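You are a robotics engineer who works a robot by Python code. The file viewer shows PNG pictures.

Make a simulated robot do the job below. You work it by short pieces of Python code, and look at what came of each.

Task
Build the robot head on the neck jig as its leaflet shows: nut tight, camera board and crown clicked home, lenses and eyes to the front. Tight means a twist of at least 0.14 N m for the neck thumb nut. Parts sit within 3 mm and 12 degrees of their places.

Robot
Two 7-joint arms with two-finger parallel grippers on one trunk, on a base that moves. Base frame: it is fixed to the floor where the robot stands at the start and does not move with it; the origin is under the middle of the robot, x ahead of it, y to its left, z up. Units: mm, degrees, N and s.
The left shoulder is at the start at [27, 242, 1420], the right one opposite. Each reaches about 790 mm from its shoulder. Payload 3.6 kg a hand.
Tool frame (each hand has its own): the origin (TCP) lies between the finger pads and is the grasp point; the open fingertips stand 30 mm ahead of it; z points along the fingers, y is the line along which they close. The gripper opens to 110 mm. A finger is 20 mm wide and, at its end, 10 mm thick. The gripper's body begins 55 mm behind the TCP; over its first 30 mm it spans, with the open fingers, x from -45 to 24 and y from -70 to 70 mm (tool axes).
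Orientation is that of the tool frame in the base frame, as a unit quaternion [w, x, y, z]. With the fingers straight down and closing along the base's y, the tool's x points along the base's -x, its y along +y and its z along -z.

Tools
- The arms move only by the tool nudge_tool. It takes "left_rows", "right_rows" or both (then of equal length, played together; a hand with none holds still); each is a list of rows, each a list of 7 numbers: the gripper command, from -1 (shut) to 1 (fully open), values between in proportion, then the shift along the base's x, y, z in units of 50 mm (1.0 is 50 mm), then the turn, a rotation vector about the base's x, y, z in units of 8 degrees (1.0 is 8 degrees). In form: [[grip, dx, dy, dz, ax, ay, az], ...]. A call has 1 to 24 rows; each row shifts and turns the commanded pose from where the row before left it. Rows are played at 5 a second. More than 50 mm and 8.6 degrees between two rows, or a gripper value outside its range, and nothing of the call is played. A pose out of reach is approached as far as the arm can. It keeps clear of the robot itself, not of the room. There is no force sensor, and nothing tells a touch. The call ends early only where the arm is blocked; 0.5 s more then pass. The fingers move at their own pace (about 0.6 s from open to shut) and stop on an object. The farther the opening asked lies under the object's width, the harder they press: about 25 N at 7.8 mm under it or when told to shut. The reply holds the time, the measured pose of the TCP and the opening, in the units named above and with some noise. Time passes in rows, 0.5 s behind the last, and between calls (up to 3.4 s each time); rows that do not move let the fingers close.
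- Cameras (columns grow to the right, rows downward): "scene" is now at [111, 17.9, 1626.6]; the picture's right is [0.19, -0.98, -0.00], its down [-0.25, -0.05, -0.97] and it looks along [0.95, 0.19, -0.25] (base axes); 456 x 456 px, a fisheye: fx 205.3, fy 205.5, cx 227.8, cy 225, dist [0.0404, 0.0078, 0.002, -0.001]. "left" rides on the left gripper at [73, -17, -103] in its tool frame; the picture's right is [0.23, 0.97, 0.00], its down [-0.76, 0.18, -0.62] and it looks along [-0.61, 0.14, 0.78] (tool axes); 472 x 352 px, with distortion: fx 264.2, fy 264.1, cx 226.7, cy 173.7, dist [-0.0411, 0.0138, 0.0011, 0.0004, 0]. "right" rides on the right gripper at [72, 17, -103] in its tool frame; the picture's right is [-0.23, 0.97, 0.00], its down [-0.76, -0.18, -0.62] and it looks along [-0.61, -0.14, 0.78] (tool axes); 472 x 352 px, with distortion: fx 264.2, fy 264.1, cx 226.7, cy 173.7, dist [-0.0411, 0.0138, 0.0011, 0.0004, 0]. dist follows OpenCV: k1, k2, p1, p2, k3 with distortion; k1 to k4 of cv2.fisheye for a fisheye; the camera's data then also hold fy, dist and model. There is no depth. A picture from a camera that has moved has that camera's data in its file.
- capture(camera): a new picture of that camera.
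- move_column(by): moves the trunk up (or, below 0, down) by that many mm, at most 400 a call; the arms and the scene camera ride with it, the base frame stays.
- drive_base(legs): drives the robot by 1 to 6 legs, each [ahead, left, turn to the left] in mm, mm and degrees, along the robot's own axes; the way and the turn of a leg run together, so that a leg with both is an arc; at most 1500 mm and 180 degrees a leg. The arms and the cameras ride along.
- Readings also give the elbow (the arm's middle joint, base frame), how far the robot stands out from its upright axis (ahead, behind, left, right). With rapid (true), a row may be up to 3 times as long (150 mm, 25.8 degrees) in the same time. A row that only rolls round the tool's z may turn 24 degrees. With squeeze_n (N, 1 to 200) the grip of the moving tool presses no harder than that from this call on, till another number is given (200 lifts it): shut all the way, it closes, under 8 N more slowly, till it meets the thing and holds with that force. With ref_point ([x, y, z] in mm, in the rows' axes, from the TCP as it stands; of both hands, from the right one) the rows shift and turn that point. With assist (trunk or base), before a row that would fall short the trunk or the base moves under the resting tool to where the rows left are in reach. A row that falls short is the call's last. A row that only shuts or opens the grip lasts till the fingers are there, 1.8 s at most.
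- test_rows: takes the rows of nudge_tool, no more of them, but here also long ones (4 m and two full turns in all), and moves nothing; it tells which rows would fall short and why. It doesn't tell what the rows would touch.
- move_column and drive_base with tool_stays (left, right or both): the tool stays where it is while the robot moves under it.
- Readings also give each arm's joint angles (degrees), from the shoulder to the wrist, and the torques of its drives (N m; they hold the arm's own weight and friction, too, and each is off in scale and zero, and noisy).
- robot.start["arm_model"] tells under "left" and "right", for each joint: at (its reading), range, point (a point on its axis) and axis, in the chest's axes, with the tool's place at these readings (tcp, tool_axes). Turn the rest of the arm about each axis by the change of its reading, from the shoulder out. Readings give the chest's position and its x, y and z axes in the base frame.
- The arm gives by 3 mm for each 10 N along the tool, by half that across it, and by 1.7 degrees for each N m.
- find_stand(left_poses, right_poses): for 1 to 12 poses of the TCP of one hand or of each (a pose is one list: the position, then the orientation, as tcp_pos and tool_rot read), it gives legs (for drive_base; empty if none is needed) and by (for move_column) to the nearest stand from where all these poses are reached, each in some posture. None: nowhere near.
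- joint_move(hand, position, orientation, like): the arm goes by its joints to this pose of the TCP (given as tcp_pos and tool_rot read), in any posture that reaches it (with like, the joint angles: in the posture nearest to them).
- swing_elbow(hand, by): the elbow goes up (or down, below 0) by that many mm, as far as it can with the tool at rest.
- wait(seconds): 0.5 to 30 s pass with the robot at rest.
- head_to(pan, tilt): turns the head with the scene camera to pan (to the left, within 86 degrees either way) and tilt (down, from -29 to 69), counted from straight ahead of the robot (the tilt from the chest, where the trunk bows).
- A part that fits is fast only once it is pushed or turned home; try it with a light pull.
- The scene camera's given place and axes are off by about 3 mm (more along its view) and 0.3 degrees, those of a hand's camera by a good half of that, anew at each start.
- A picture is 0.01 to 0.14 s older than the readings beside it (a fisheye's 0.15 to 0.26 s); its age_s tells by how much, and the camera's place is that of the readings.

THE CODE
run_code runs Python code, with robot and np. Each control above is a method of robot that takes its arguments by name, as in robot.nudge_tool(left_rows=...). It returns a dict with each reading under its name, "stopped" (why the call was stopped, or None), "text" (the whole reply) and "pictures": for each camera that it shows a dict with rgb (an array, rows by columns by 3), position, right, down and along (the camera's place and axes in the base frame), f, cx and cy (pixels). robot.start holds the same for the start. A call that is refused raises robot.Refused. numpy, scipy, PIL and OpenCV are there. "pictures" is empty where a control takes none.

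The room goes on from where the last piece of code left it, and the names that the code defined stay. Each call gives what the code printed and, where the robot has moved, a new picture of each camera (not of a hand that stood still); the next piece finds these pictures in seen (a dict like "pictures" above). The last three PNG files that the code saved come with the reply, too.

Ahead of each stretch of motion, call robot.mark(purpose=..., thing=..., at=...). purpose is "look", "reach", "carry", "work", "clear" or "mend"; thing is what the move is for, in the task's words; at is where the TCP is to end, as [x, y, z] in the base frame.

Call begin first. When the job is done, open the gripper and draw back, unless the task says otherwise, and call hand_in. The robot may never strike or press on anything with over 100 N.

Request:
begin()

```text
The code runs in /workdir/runs/start0.
t: 0.0
left_tcp_pos: [458.8, 242.7, 1070.4]
left_tool_rot: [-0.001, 0.001, 1.0, -0.001]
left_grip_width: 110.1
left_joint angles: [26.9, -1.9, 2.0, 92.2, 71.3, -163.8, 71.8]
left_joint torques: [12.39, -0.43, -0.24, 3.72, -0.04, 0.12, 0.0]
left_elbow: [187.6, 231.9, 1151.8]
right_tcp_pos: [603.4, -199.0, 1182.6]
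right_tool_rot: [0.0, -0.006, 1.0, -0.001]
right_grip_width: 110.1
right_joint angles: [66.1, -0.7, -10.0, 42.8, 61.0, -137.0, 58.9]
right_joint torques: [19.62, -1.19, -0.6, 5.53, -0.1, -0.16, -0.44]
right_elbow: [321.2, -234.1, 1314.8]
trunk travel left (down, up): [-534.0, 229.0]
robot x, y, heading: [3.1, 1.0, 0.1]
stands out: [662.0, 295.0, 312.0, 296.0]
chest position: [6.6, -0.5, 1420.8]
chest axes: [[0.9998, 0.0, -0.0189], [0.0, 1.0, 0.0], [0.0189, 0.0, 0.9998]]
head pan, tilt: [11.0, 14.5]
at 0 s; pictures: scene, right, left
```

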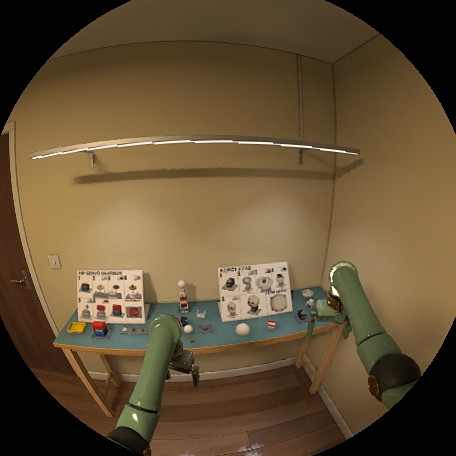

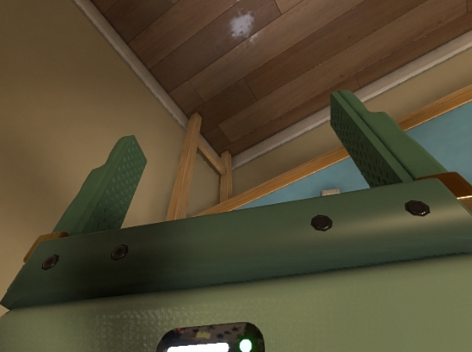

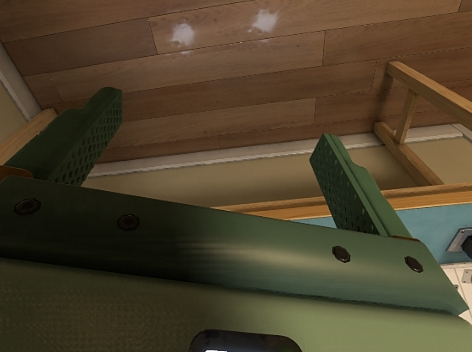

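```python
import cv2, json
from PIL import Image
s=robot.start
print(s.keys())
for k,v in s['pictures'].items():
    print(k,{a:b for a,b in v.items() if a!='rgb'})
print(s['arm_model'])
im=s['pictures']['scene']['rgb']
Image.fromarray(im[240:380,50:350]).resize((1500,700),Image.LANCZOS).save('a.png')
print(s['text'])
```

```text
dict_keys(['stopped', 'text', 't', 'left_tcp_pos', 'left_tool_rot', 'left_grip_width', 'left_joint angles', 'left_joint torques', 'left_elbow', 'right_tcp_pos', 'right_tool_rot', 'right_grip_width', 'right_joint angles', 'right_joint torques', 'right_elbow', 'trunk travel left (down, up)', 'robot x, y, heading', 'stands out', 'chest position', 'chest axes', 'head pan, tilt', 'pictures', 'arm_model'])
scene {'position': array([ 111. ,   17.9, 1626.6]), 'right': array([ 1.911e-01, -9.816e-01, -1.000e-04]), 'down': array([-0.2455, -0.0477, -0.9682]), 'along': array([ 0.9504,  0.1851, -0.2501]), 'f': 205.3, 'cx': 227.8, 'cy': 225.0, 'fy': 205.5, 'dist': array([ 0.0404,  0.0078,  0.002 , -0.001 ]), 'model': 'fisheye', 'age_s': 0.239}
right {'position': array([ 531.3, -183.6, 1286.8]), 'right': array([2.162e-01, 9.763e-01, 1.000e-04]), 'down': array([ 0.7651, -0.1695,  0.6213]), 'along': array([ 0.6066, -0.1343, -0.7836]), 'f': 264.2, 'cx': 226.7, 'cy': 173.7, 'fy': 264.1, 'dist': array([-0.0411,  0.0138,  0.0011,  0.0004,  0.    ]), 'model': 'radial', 'age_s': 0.044}
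left {'position': array([ 384.2,  225.4, 1174.9]), 'right': array([-2.272e-01,  9.739e-01, -9.000e-04]), 'down': array([0.7621, 0.1784, 0.6224]), 'along': array([ 0.6063,  0.1407, -0.7826]), 'f': 264.2, 'cx': 226.7, 'cy': 173.7, 'fy': 264.1, 'dist': array([-0.0411,  0.0138,  0.0011,  0.0004,  0.    ]), 'model': 'radial', 'age_s': 0.023}
{'left': {'at': [26.95, -1.89, 1.97, 92.2, 71.26, -163.85, 71.84], 'range': [[-66.0, 170.0], [-23.0, 147.0], [-147.0, 147.0], [2.0, 144.0], [-164.0, 164.0], [-164.0, 164.0], [-172.0, 172.0]], 'point': [[19.3, 173.7, 0.3], [19.3, 241.7, 0.3], [61.7, 238.6, -83.1], [186.8, 232.4, -264.5], [281.4, 234.7, -245.1], [452.4, 241.7, -149.9], [453.4, 241.7, -204.8]], 'axis': [[0.0, -1.0, 0.0], [0.8912, 0.0, 0.4536], [-0.4534, 0.0331, 0.8907], [0.0157, -0.9989, 0.045], [-0.8731, -0.0356, -0.4863], [-0.8319, -0.2698, 0.4849], [-0.0185, 0.0, 0.9998]], 'slides': [False, False, False, False, False, False, False], 'tcp': [455.9, 241.7, -339.8], 'tool_axes': [[-0.9998, 0.0001, -0.0184], [0.0001, 1.0, 0.0], [0.0185, 0.0, -0.9998]]}, 'right': {'at': [66.14, -0.71, -10.04, 42.8, 61.02, -137.04, 58.89], 'range': [[-66.0, 170.0], [-23.0, 147.0], [-147.0, 147.0], [2.0, 144.0], [-164.0, 164.0], [-164.0, 164.0], [-172.0, 172.0]], 'point': [[19.3, -173.7, 0.2], [19.3, -241.7, 0.2], [104.9, -240.6, -37.6], [316.2, -232.8, -99.5], [412.5, -224.5, -97.7], [596.6, -199.6, -35.8], [597.7, -199.6, -90.8]], 'axis': [[0.0, -1.0, 0.0], [-0.404, 0.0, -0.9147], [0.9147, 0.0123, -0.404], [0.0816, -0.9846, 0.1546], [0.9401, 0.1275, 0.3161], [0.7552, -0.4399, -0.4861], [0.0186, -0.0003, -0.9998]], 'slides': [False, False, False, False, False, False, False], 'tcp': [600.2, -199.6, -225.7], 'tool_axes': [[-0.9998, -0.0104, -0.0186], [-0.0104, 0.9999, -0.0005], [0.0186, -0.0003,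 -0.9998]]}}
t: 0.0
left_tcp_pos: [458.8, 242.7, 1070.4]
left_tool_rot: [-0.001, 0.001, 1.0, -0.001]
left_grip_width: 110.1
left_joint angles: [26.9, -1.9, 2.0, 92.2, 71.3, -163.8, 71.8]
left_joint torques: [12.39, -0.43, -0.24, 3.72, -0.04, 0.12, 0.0]
left_elbow: [187.6, 231.9, 1151.8]
right_tcp_pos: [603.4, -199.0, 1182.6]
right_tool_rot: [0.0, -0.006, 1.0, -0.001]
right_grip_width: 110.1
right_joint angles: [66.1, -0.7, -10.0, 42.8, 61.0, -137.0, 58.9]
right_joint torques: [19.62, -1.19, -0.6, 5.53, -0.1, -0.16, -0.44]
right_elbow: [321.2, -234.1, 1314.8]
trunk travel left (down, up): [-534.0, 229.0]
robot x, y, heading: [3.1, 1.0, 0.1]
stands out: [662.0, 295.0, 312.0, 296.0]
chest position: [6.6, -0.5, 1420.8]
chest axes: [[0.9998, 0.0, -0.0189], [0.0, 1.0, 0.0], [0.0189, 0.0, 0.9998]]
head pan, tilt: [11.0, 14.5]
at 0 s; pictures: a.png
```

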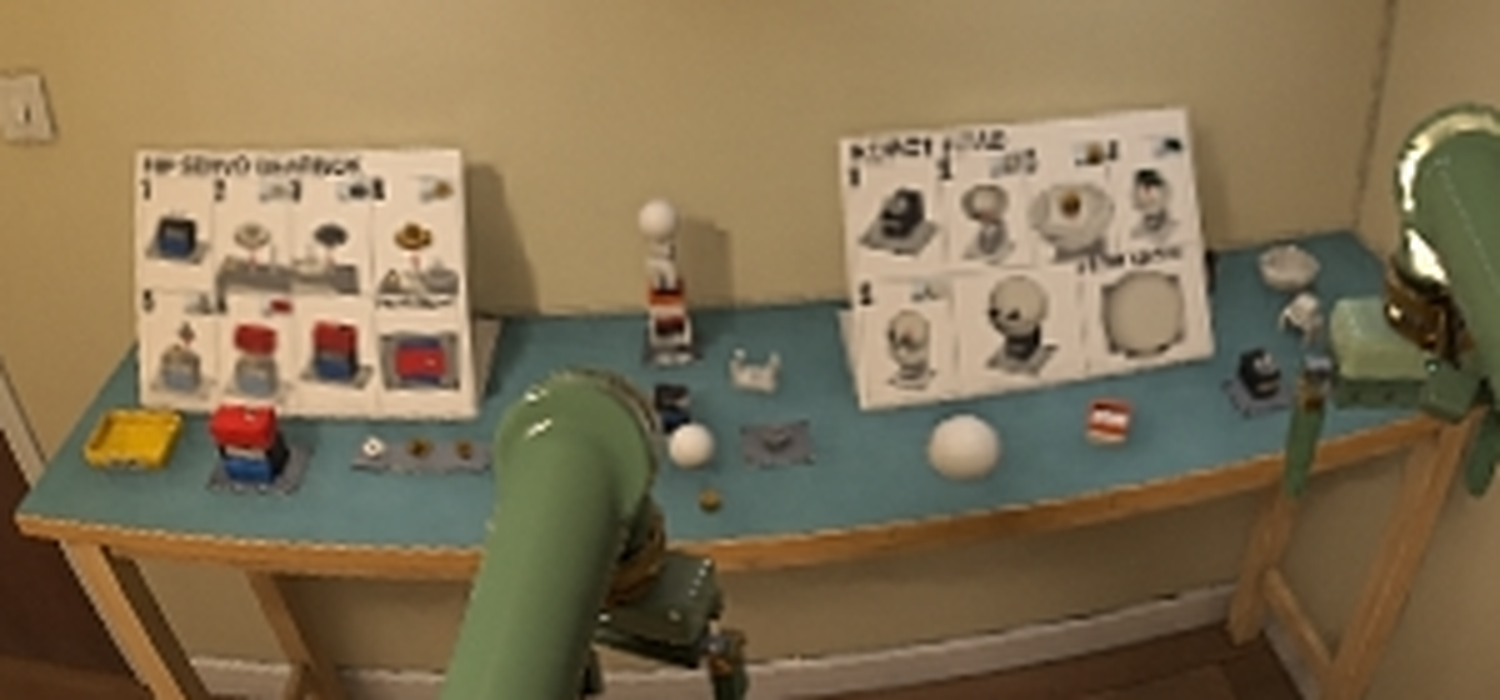

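```python
from scipy.spatial.transform import Rotation as Rot
def KD(p):
    return np.array([[p['f'],0,p['cx']],[0,p['fy'],p['cy']],[0,0,1.]]),np.array(p['dist'],float)
def Rc(p): 
    M=np.array([p['right'],p['down'],p['along']]).T
    U,_,Vt=np.linalg.svd(M); return U@Vt
def ray(p,u,v):
    K,D=KD(p); pt=np.array([[[u,v]]],float)
    if p['model']=='fisheye': n=cv2.fisheye.undistortPoints(pt,K,D)[0,0]
    else: n=cv2.undistortPointsIter(pt,K,D,None,None,(3,50,1e-9))[0,0]
    d=Rc(p)@np.array([n[0],n[1],1]); return d/np.linalg.norm(d)
def onz(p,u,v,z):
    d=ray(p,u,v); o=np.array(p['position']); return o+d*(z-o[2])/d[2]
def proj(p,X):
    X=np.atleast_2d(np.array(X,float)); K,D=KD(p)
    c=(X-p['position'])@Rc(p)
    if p['model']=='fisheye':
        r=np.hypot(c[:,0],c[:,1])+1e-12; th=np.arctan2(r,c[:,2])
        td=th*(1+D[0]*th**2+D[1]*th**4+D[2]*th**6+D[3]*th**8)
        return np.stack([K[0,0]*td*c[:,0]/r+K[0,2],K[1,1]*td*c[:,1]/r+K[1,2]],1)
    x=c[:,0]/c[:,2];y=c[:,1]/c[:,2];r2=x*x+y*y
    k=1+D[0]*r2+D[1]*r2**2+D[4]*r2**3
    xd=x*k+2*D[2]*x*y+D[3]*(r2+2*x*x); yd=y*k+D[2]*(r2+2*y*y)+2*D[3]*x*y
    return np.stack([K[0,0]*xd+K[0,2],K[1,1]*yd+K[1,2]],1)
def tri(obs):
    A=np.zeros((3,3));b=np.zeros(3)
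    for p,u,v in obs:
        d=ray(p,u,v);M=np.eye(3)-np.outer(d,d);A+=M;b+=M@p['position']
    X=np.linalg.solve(A,b)
    return X,[np.round(proj(p,X)[0]-[u,v],1) for p,u,v in obs]
def avgcap(cam,n=8):
    ps=[robot.capture(camera=cam)['pictures'][cam] for i in range(n)]
    p=dict(ps[-1]); p['rgb']=np.mean([q['rgb'].astype(float) for q in ps],0).round().astype(np.uint8)
    for k in ['position','right','down','along']: p[k]=np.mean([q[k] for q in ps],0)
    return p
def crop(p,x0,y0,x1,y1,s,name,grid=True):
    im=p['rgb'] if isinstance(p,dict) else p
    c=cv2.resize(im[y0:y1,x0:x1],None,fx=s,fy=s,interpolation=cv2.INTER_CUBIC)
    if grid:
        st=10 if s>=5 else 20
        for x in range((x0//st+1)*st,x1,st):
            X=int((x-x0+.5)*s); cv2.line(c,(X,0),(X,8),(255,255,0),1); cv2.putText(c,str(x),(X-12,20),0,.38,(255,255,0),1)
        for y in range((y0//st+1)*st,y1,st):
            Y=int((y-y0+.5)*s); cv2.line(c,(0,Y),(8,Y),(255,255,0),1); cv2.putText(c,str(y),(10,Y+4),0,.38,(255,255,0),1)
    if name: Image.fromarray(c).save(name)
    return c
np.set_printoptions(precision=2,suppress=True,linewidth=150)
S0=avgcap('scene',6)
crop(S0,200,250,350,410,7,'a.png')
for uv in [(313,393),(300,367),(108,416),(230,376)]: print(uv,onz(S0,*uv,0))
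for z in (750,800,850,900):
    print(z,[onz(S0,*uv,z) for uv in [(54,344),(200,349),(340,322),(321,286),(243,331),(302,318)]])
print(robot.capture(camera='scene')['text'][:200])
```

```text
(313, 393) [1095.43 -492.35   -0.  ]
(300, 367) [1374.3  -402.13   -0.  ]
(108, 416) [ 526.6  1010.79    0.  ]
(230, 376) [1206.44  212.1     0.  ]
750 [array([ 529.96, 1131.37,  750.  ]), array([838.87, 309.72, 750.  ]), array([1150.33, -509.49,  750.  ]), array([1609.71, -476.04,  750.  ]), array([1026.61,  105.64,  750.  ]), array([1186.98, -258.88,  750.  ])]
800 [array([ 506.06, 1067.86,  800.  ]), array([797.36, 293.08, 800.  ]), array([1091.05, -479.41,  800.  ]), array([1524.23, -447.86,  800.  ]), array([974.38, 100.63, 800.  ]), array([1125.61, -243.09,  800.  ])]
850 [array([ 482.17, 1004.35,  850.  ]), array([755.84, 276.43, 850.  ]), array([1031.77, -449.33,  850.  ]), array([1438.75, -419.69,  850.  ]), array([922.16,  95.63, 850.  ]), array([1064.24, -227.31,  850.  ])]
900 [array([458.27, 940.84, 900.  ]), array([714.32, 259.79, 900.  ]), array([ 972.48, -419.25,  900.  ]), array([1353.26, -391.52,  900.  ]), array([869.93,  90.62, 900.  ]), array([1002.86, -211.52,  900.  ])]
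taken
at 0 s; pictures: a.png
```

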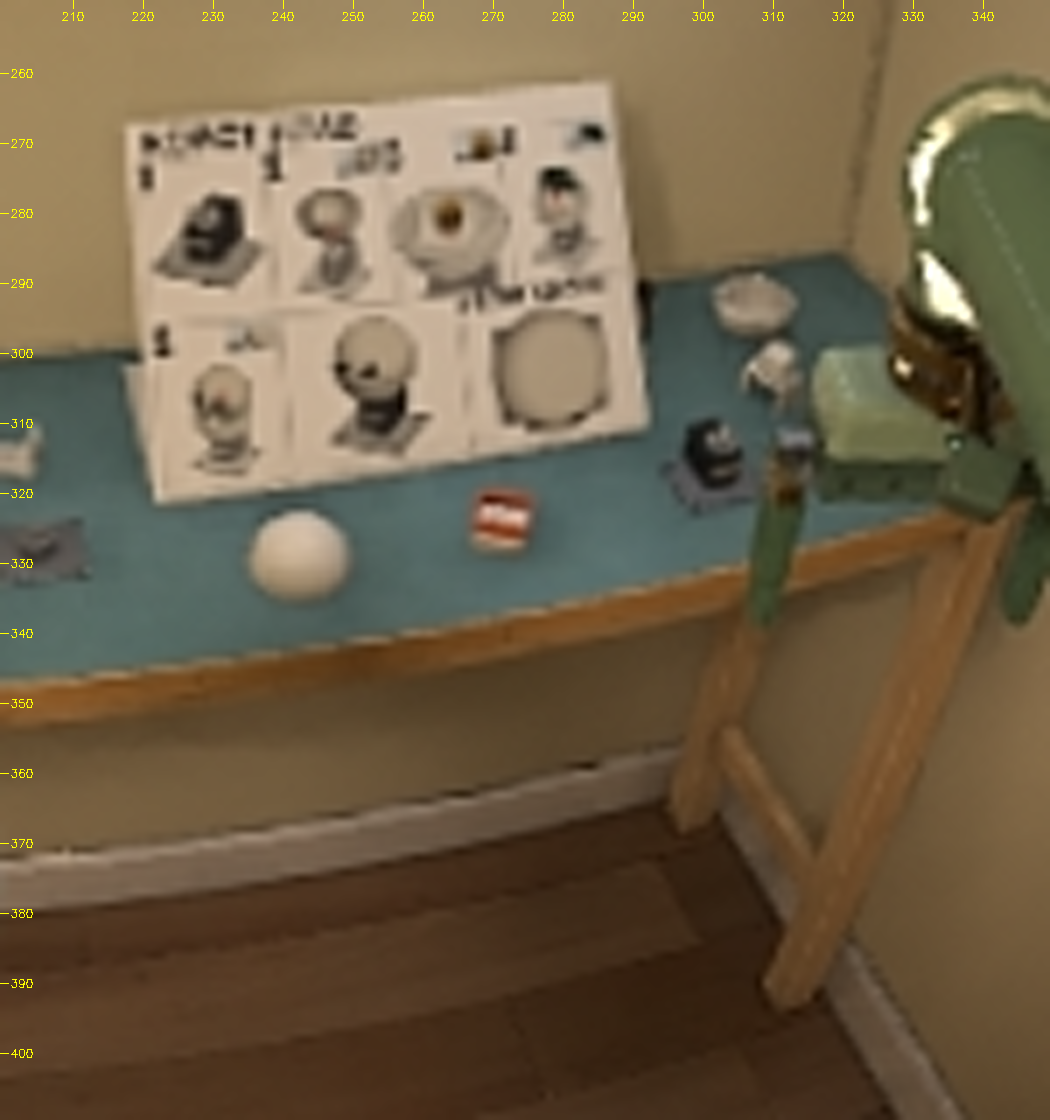

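```python
crop(S0,140,265,230,355,11,'a.png')
crop(S0,50,255,160,355,9,'b.png')
crop(S0,260,240,456,456,4,'c.png')
th=np.radians(20.7); U=np.array([np.cos(th),np.sin(th),0]);W=np.array([-np.sin(th),np.cos(th),0])
for n,uv,z in [('leafL',(221.5,321.5),810),('leafR',(292,311),810),('crown',(242.5,331),820),('box',(271,326),810),('jig',(302,318),810),('bowl',(307,294),820),('w',(310,304),820),('nut?',(192,340),810),('wall',(335,409),0),('wall',(305,370),0),('wall',(350,436),0),('back',(250,375),0)]:
    X=onz(S0,*uv,z);print(n,X,X@U,X@W)
```

```text
leafL [1021.19  232.29  810.  ] 1037.3746437513148 -143.6734467713859
leafR [1179.42 -183.52  810.  ] 1038.408948561817 -588.5643070654147
crown [953.06 101.29 820.  ] 927.3369009122823 -242.12845627303687
box [1026.17  -52.15  810.  ] 941.4942528945677 -411.50589270829505
jig [1113.33 -239.94  810.  ] 956.6495288713834 -617.9832705252068
bowl [1371.09 -306.83  820.  ] 1174.1267971164987 -771.6656470979276
w [1249.45 -309.    820.  ] 1059.563178549546 -730.7015323763998
nut? [839.16 349.   810.  ] 908.3530397681737 29.846066569577612
wall [ 938.48 -654.88    0.  ] 646.4148338837832 -944.3314563867486
wall [1340.41 -445.77    0.  ] 1096.3075811579415 -890.7947723342107
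wall [ 701.63 -732.57    0.  ] 397.3895540795717 -933.2861181326532
back [1245.38   43.46    0.  ] 1180.348029901845 -399.55191622615916
at 0 s; pictures: a.png, b.png, c.png
```

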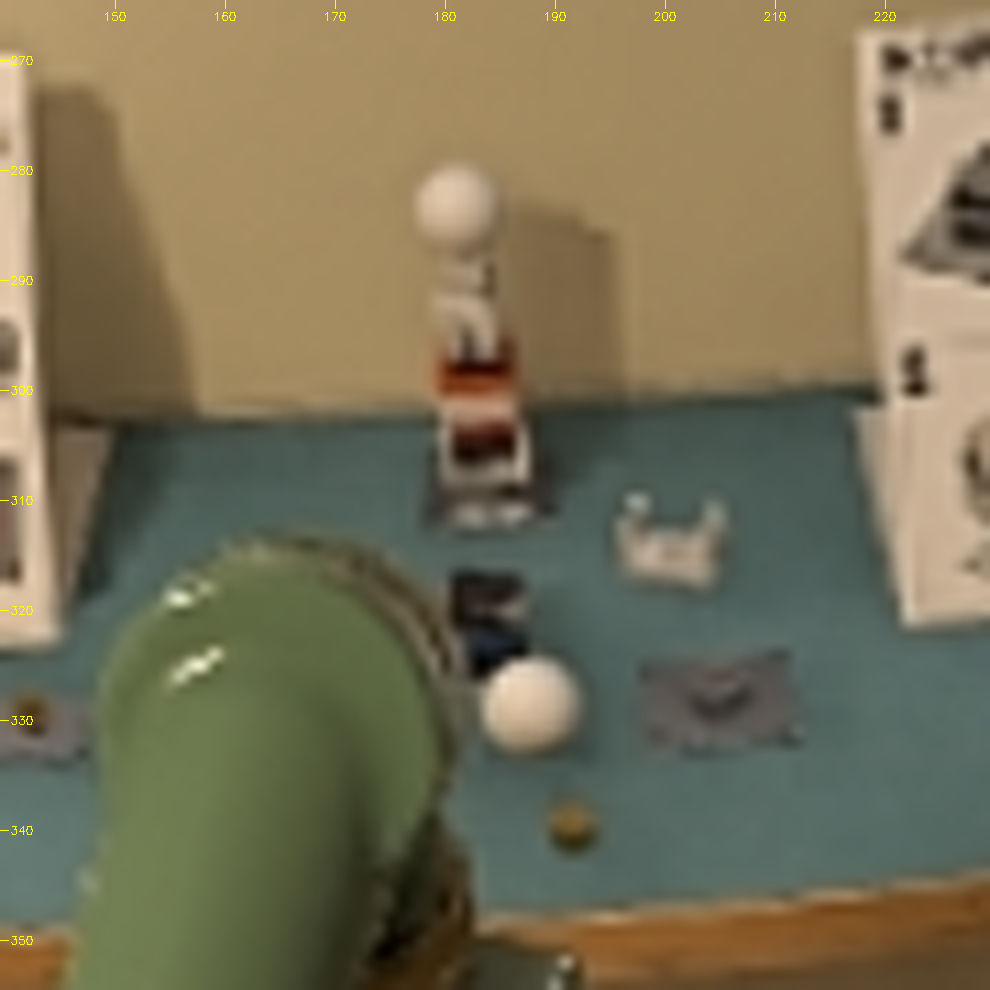

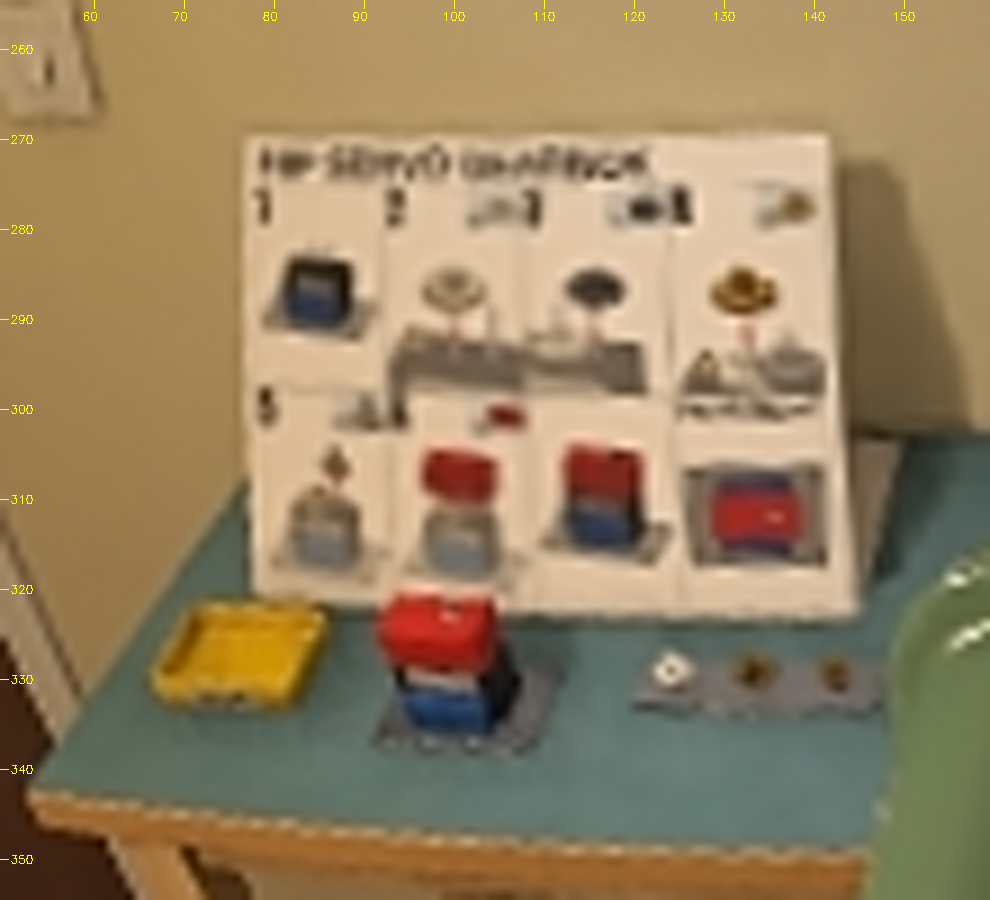

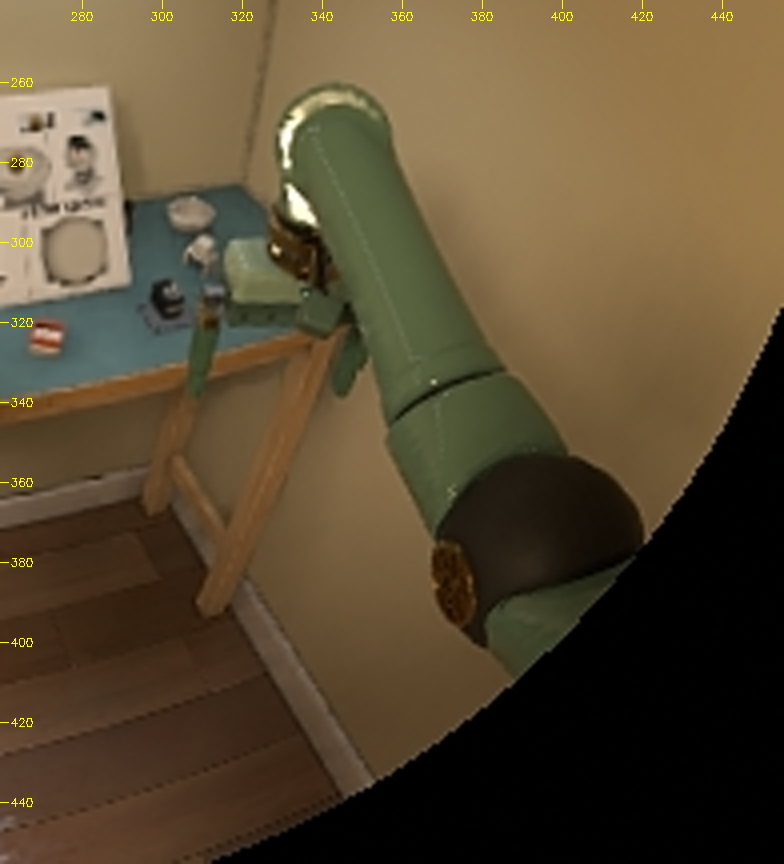

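```python
def onplane(p,u,v,n,d0):
    d=ray(p,u,v);o=np.array(p['position']);return o+d*(d0-o@n)/(d@n)
for uu in (1050,1100,1150):
    X=onplane(S0,286.5,261.5,U,uu);print(X@U,X@W,X[2])
def leg_to(cur,tgt):
    x,y,h=cur; X,Y,H=tgt; ph=np.radians(H-h)
    d=Rot.from_euler('z',-(h+(H-h)/2),degrees=True).apply([X-x,Y-y,0])
    k=1 if abs(ph)<1e-6 else (ph/2)/np.sin(ph/2)
    return [float(d[0]*k),float(d[1]*k),float(H-h)]
T=450*U-470*W
L=leg_to(s['robot x, y, heading'],[T[0],T[1],20.7]);print(T,L)
robot.mark(purpose='reach',thing='neck jig and head parts on the bench',at=(T+603*U-199*W+[0,0,1183]).tolist())
r=robot.drive_base(legs=[L]);print(r['text'])
robot.mark(purpose='look',thing='leaflet and head parts',at=list(r['right_tcp_pos']))
r=robot.head_to(pan=0,tilt=48);print(r['text'])
```

```text
1050.0000000000002 -510.8949732931971 1158.5331365891138
1100.0000000000002 -536.8783580500053 1133.6316850631792
1150.0 -562.8617428068136 1108.7302335372447
[ 587.08 -280.6     0.  ] [526.3863321823559, -384.45632674783127, 20.599999999999998]
t: 6.8
left_tcp_pos: [914.1, 101.7, 1071.3]
left_tool_rot: [-0.001, -0.186, 0.983, -0.001]
left_grip_width: 110.1
left_joint angles: [27.0, -1.9, 2.0, 92.1, 71.2, -163.8, 71.8]
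left_joint torques: [12.47, -0.01, -0.55, 3.47, 0.05, -0.06, -0.01]
left_elbow: [670.3, -8.0, 1153.0]
right_tcp_pos: [1211.6, -254.2, 1182.1]
right_tool_rot: [-0.001, -0.192, 0.981, 0.0]
right_grip_width: 110.1
right_joint angles: [66.2, -0.7, -10.0, 42.7, 61.0, -137.0, 58.9]
right_joint torques: [19.55, -1.31, -0.7, 5.56, -0.12, -0.14, -0.43]
right_elbow: [963.5, -389.4, 1314.6]
trunk travel left (down, up): [-534.0, 230.0]
robot x, y, heading: [575.1, -286.7, 21.5]
stands out: [663.0, 295.0, 311.0, 296.0]
chest position: [584.8, -288.5, 1420.1]
chest axes: [[0.93, 0.367, -0.0196], [-0.3671, 0.9302, 0.0003], [0.0183, 0.0069, 0.9998]]
head pan, tilt: [11.0, 14.5]
t: 8.2
left_tcp_pos: [913.6, 102.4, 1071.0]
left_tool_rot: [-0.001, -0.186, 0.983, -0.001]
left_grip_width: 110.1
left_joint angles: [27.0, -1.9, 2.0, 92.1, 71.2, -163.8, 71.8]
left_joint torques: [12.14, -0.3, -0.57, 3.73, -0.02, 0.02, -0.02]
left_elbow: [666.1, -4.4, 1152.8]
right_tcp_pos: [1211.9, -253.2, 1182.1]
right_tool_rot: [-0.001, -0.192, 0.981, 0.0]
right_grip_width: 110.1
right_joint angles: [66.2, -0.7, -10.0, 42.7, 61.0, -137.0, 58.9]
right_joint torques: [19.3, -1.29, -0.94, 5.44, -0.18, -0.14, -0.39]
right_elbow: [960.1, -387.9, 1314.3]
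trunk travel left (down, up): [-534.0, 230.0]
robot x, y, heading: [574.9, -286.7, 21.5]
stands out: [662.0, 295.0, 312.0, 296.0]
chest position: [583.9, -288.3, 1419.3]
chest axes: [[0.93, 0.367, -0.0189], [-0.3671, 0.9302, 0.0], [0.0176, 0.0069, 0.9998]]
head pan, tilt: [0.0, 47.9]
at 8 s; pictures: scene, right, left
```

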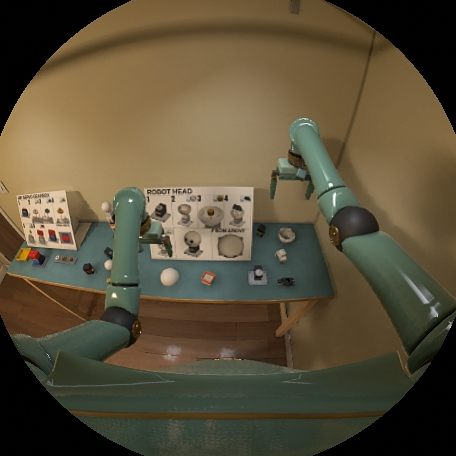

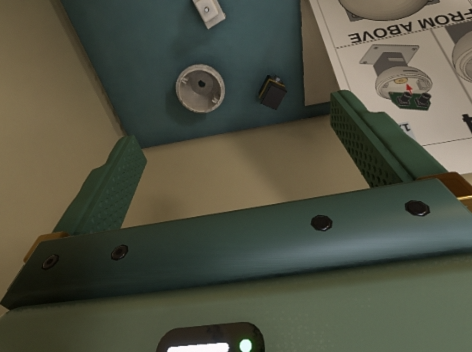

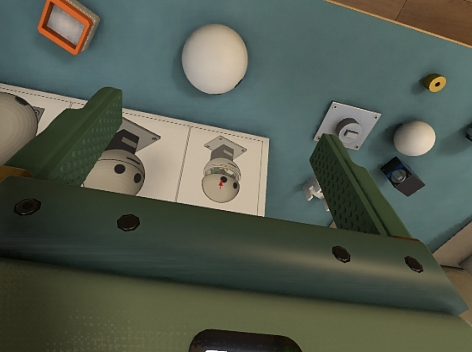

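```python
S1=avgcap('scene',10);R1=avgcap('right',6);L1=avgcap('left',6)
crop(S1,135,178,305,298,8,'a.png')
a=crop(R1,160,0,472,180,4,None,False);Image.fromarray(a[::-1,::-1]).save('b.png')
a=crop(L1,0,0,472,240,3,None,False);Image.fromarray(a[::-1,::-1]).save('c.png')
```

```text
at 8 s; pictures: a.png, b.png, c.png
```

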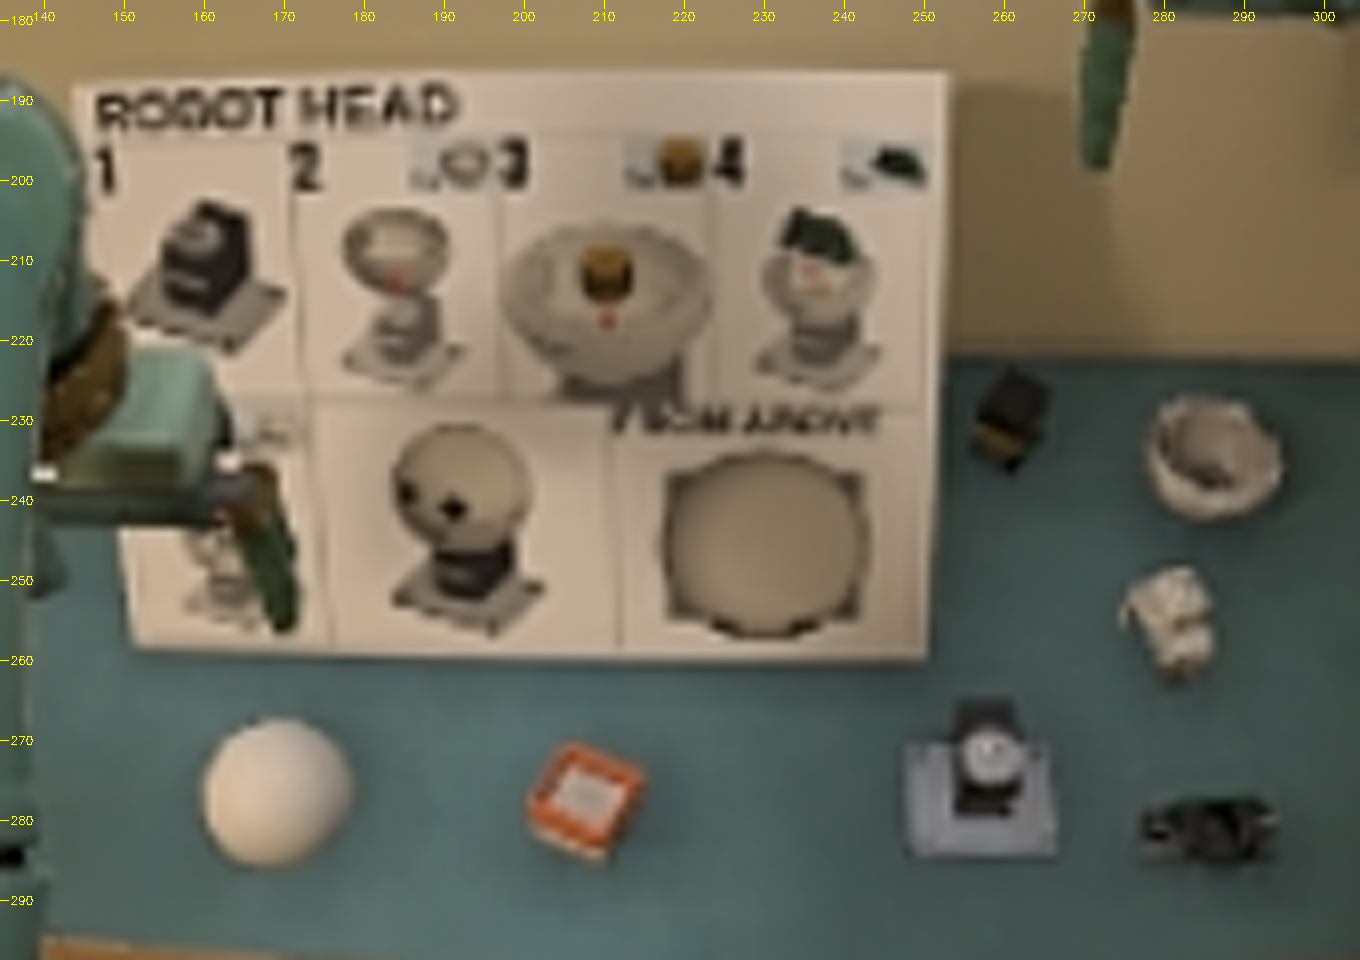

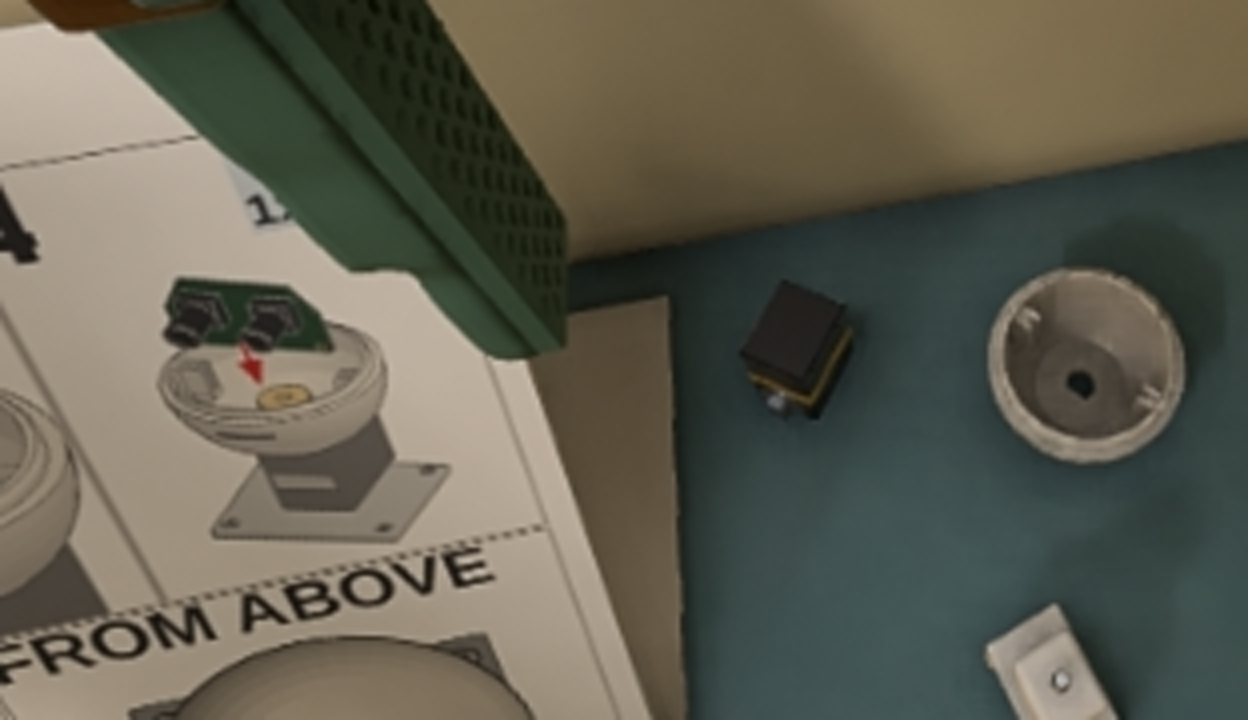

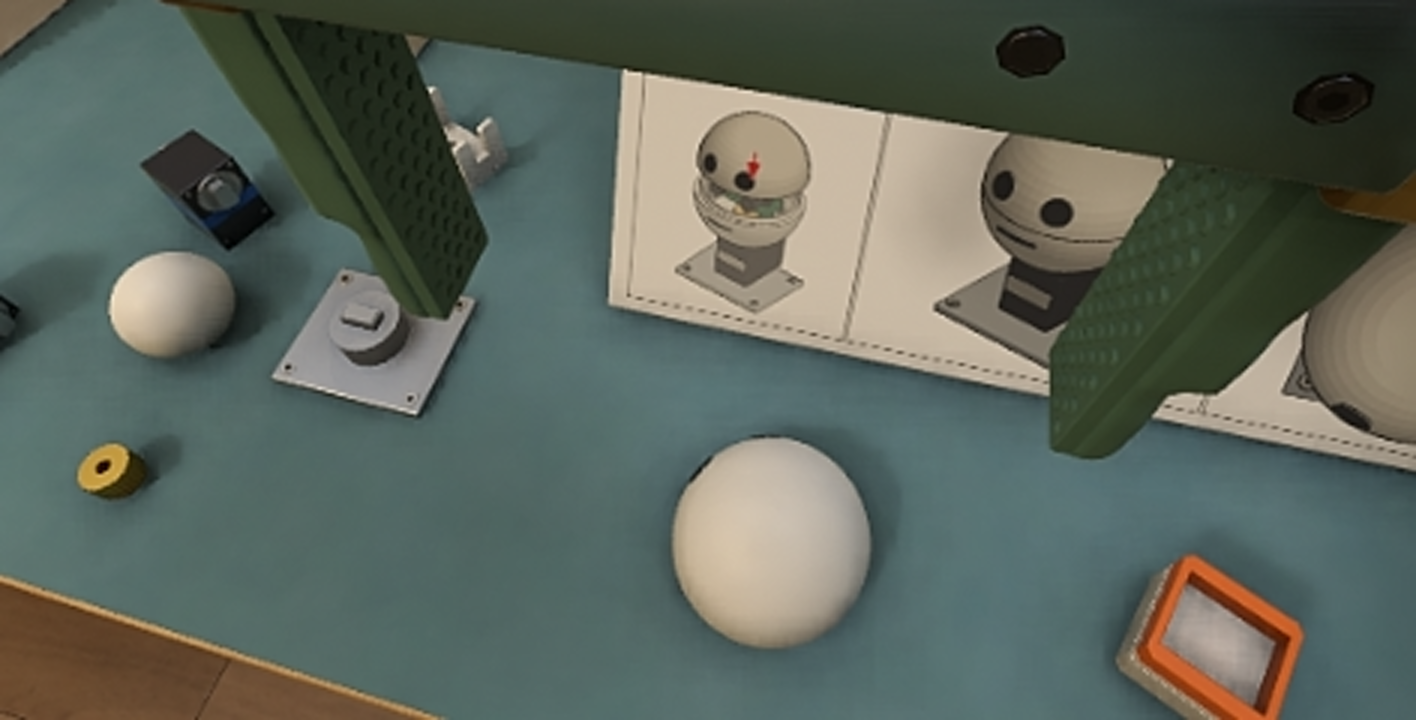

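```python
crop(S1,235,215,340,305,11,'a.png')
crop(S1,70,235,150,305,12,'b.png')
crop(R1,165,50,240,125,12,'c.png')
```

```text
at 8 s; pictures: a.png, b.png, c.png
```

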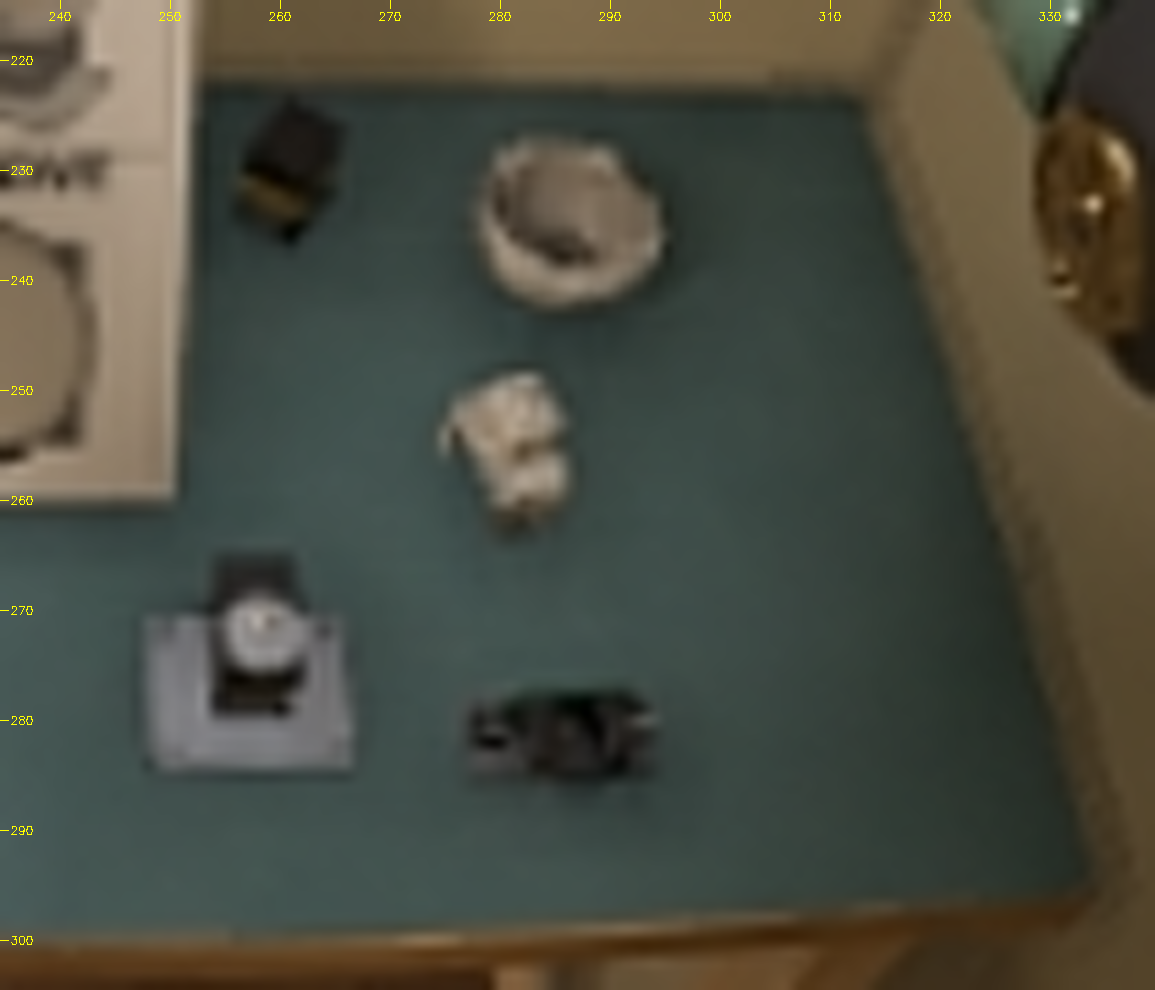

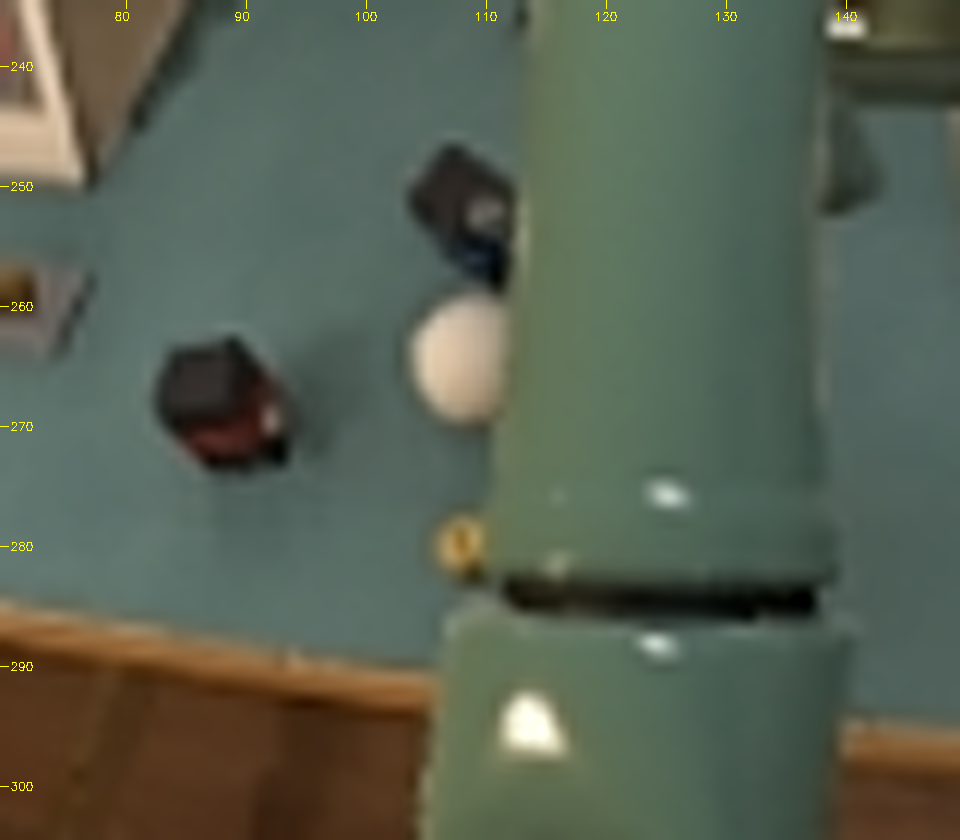

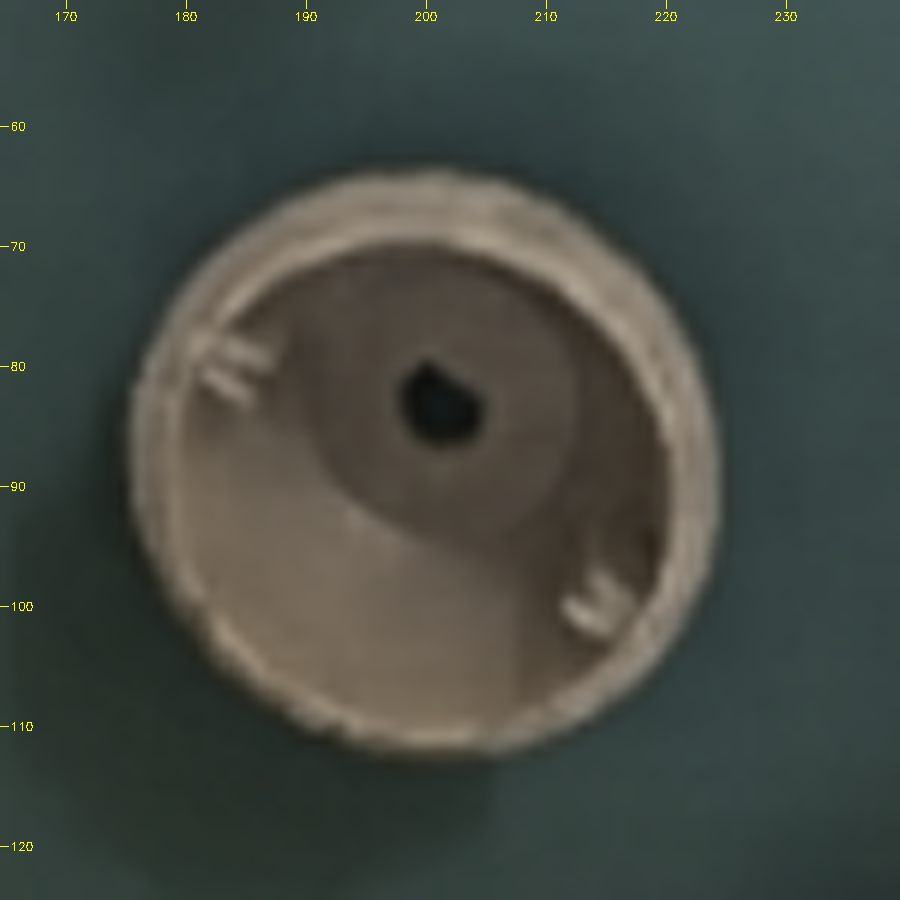

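```python
crop(L1,300,50,472,200,6,'a.png')
crop(L1,165,10,285,215,5,'b.png')
crop(R1,350,30,450,130,10,'c.png')
```

```text
at 8 s; pictures: a.png, b.png, c.png
```

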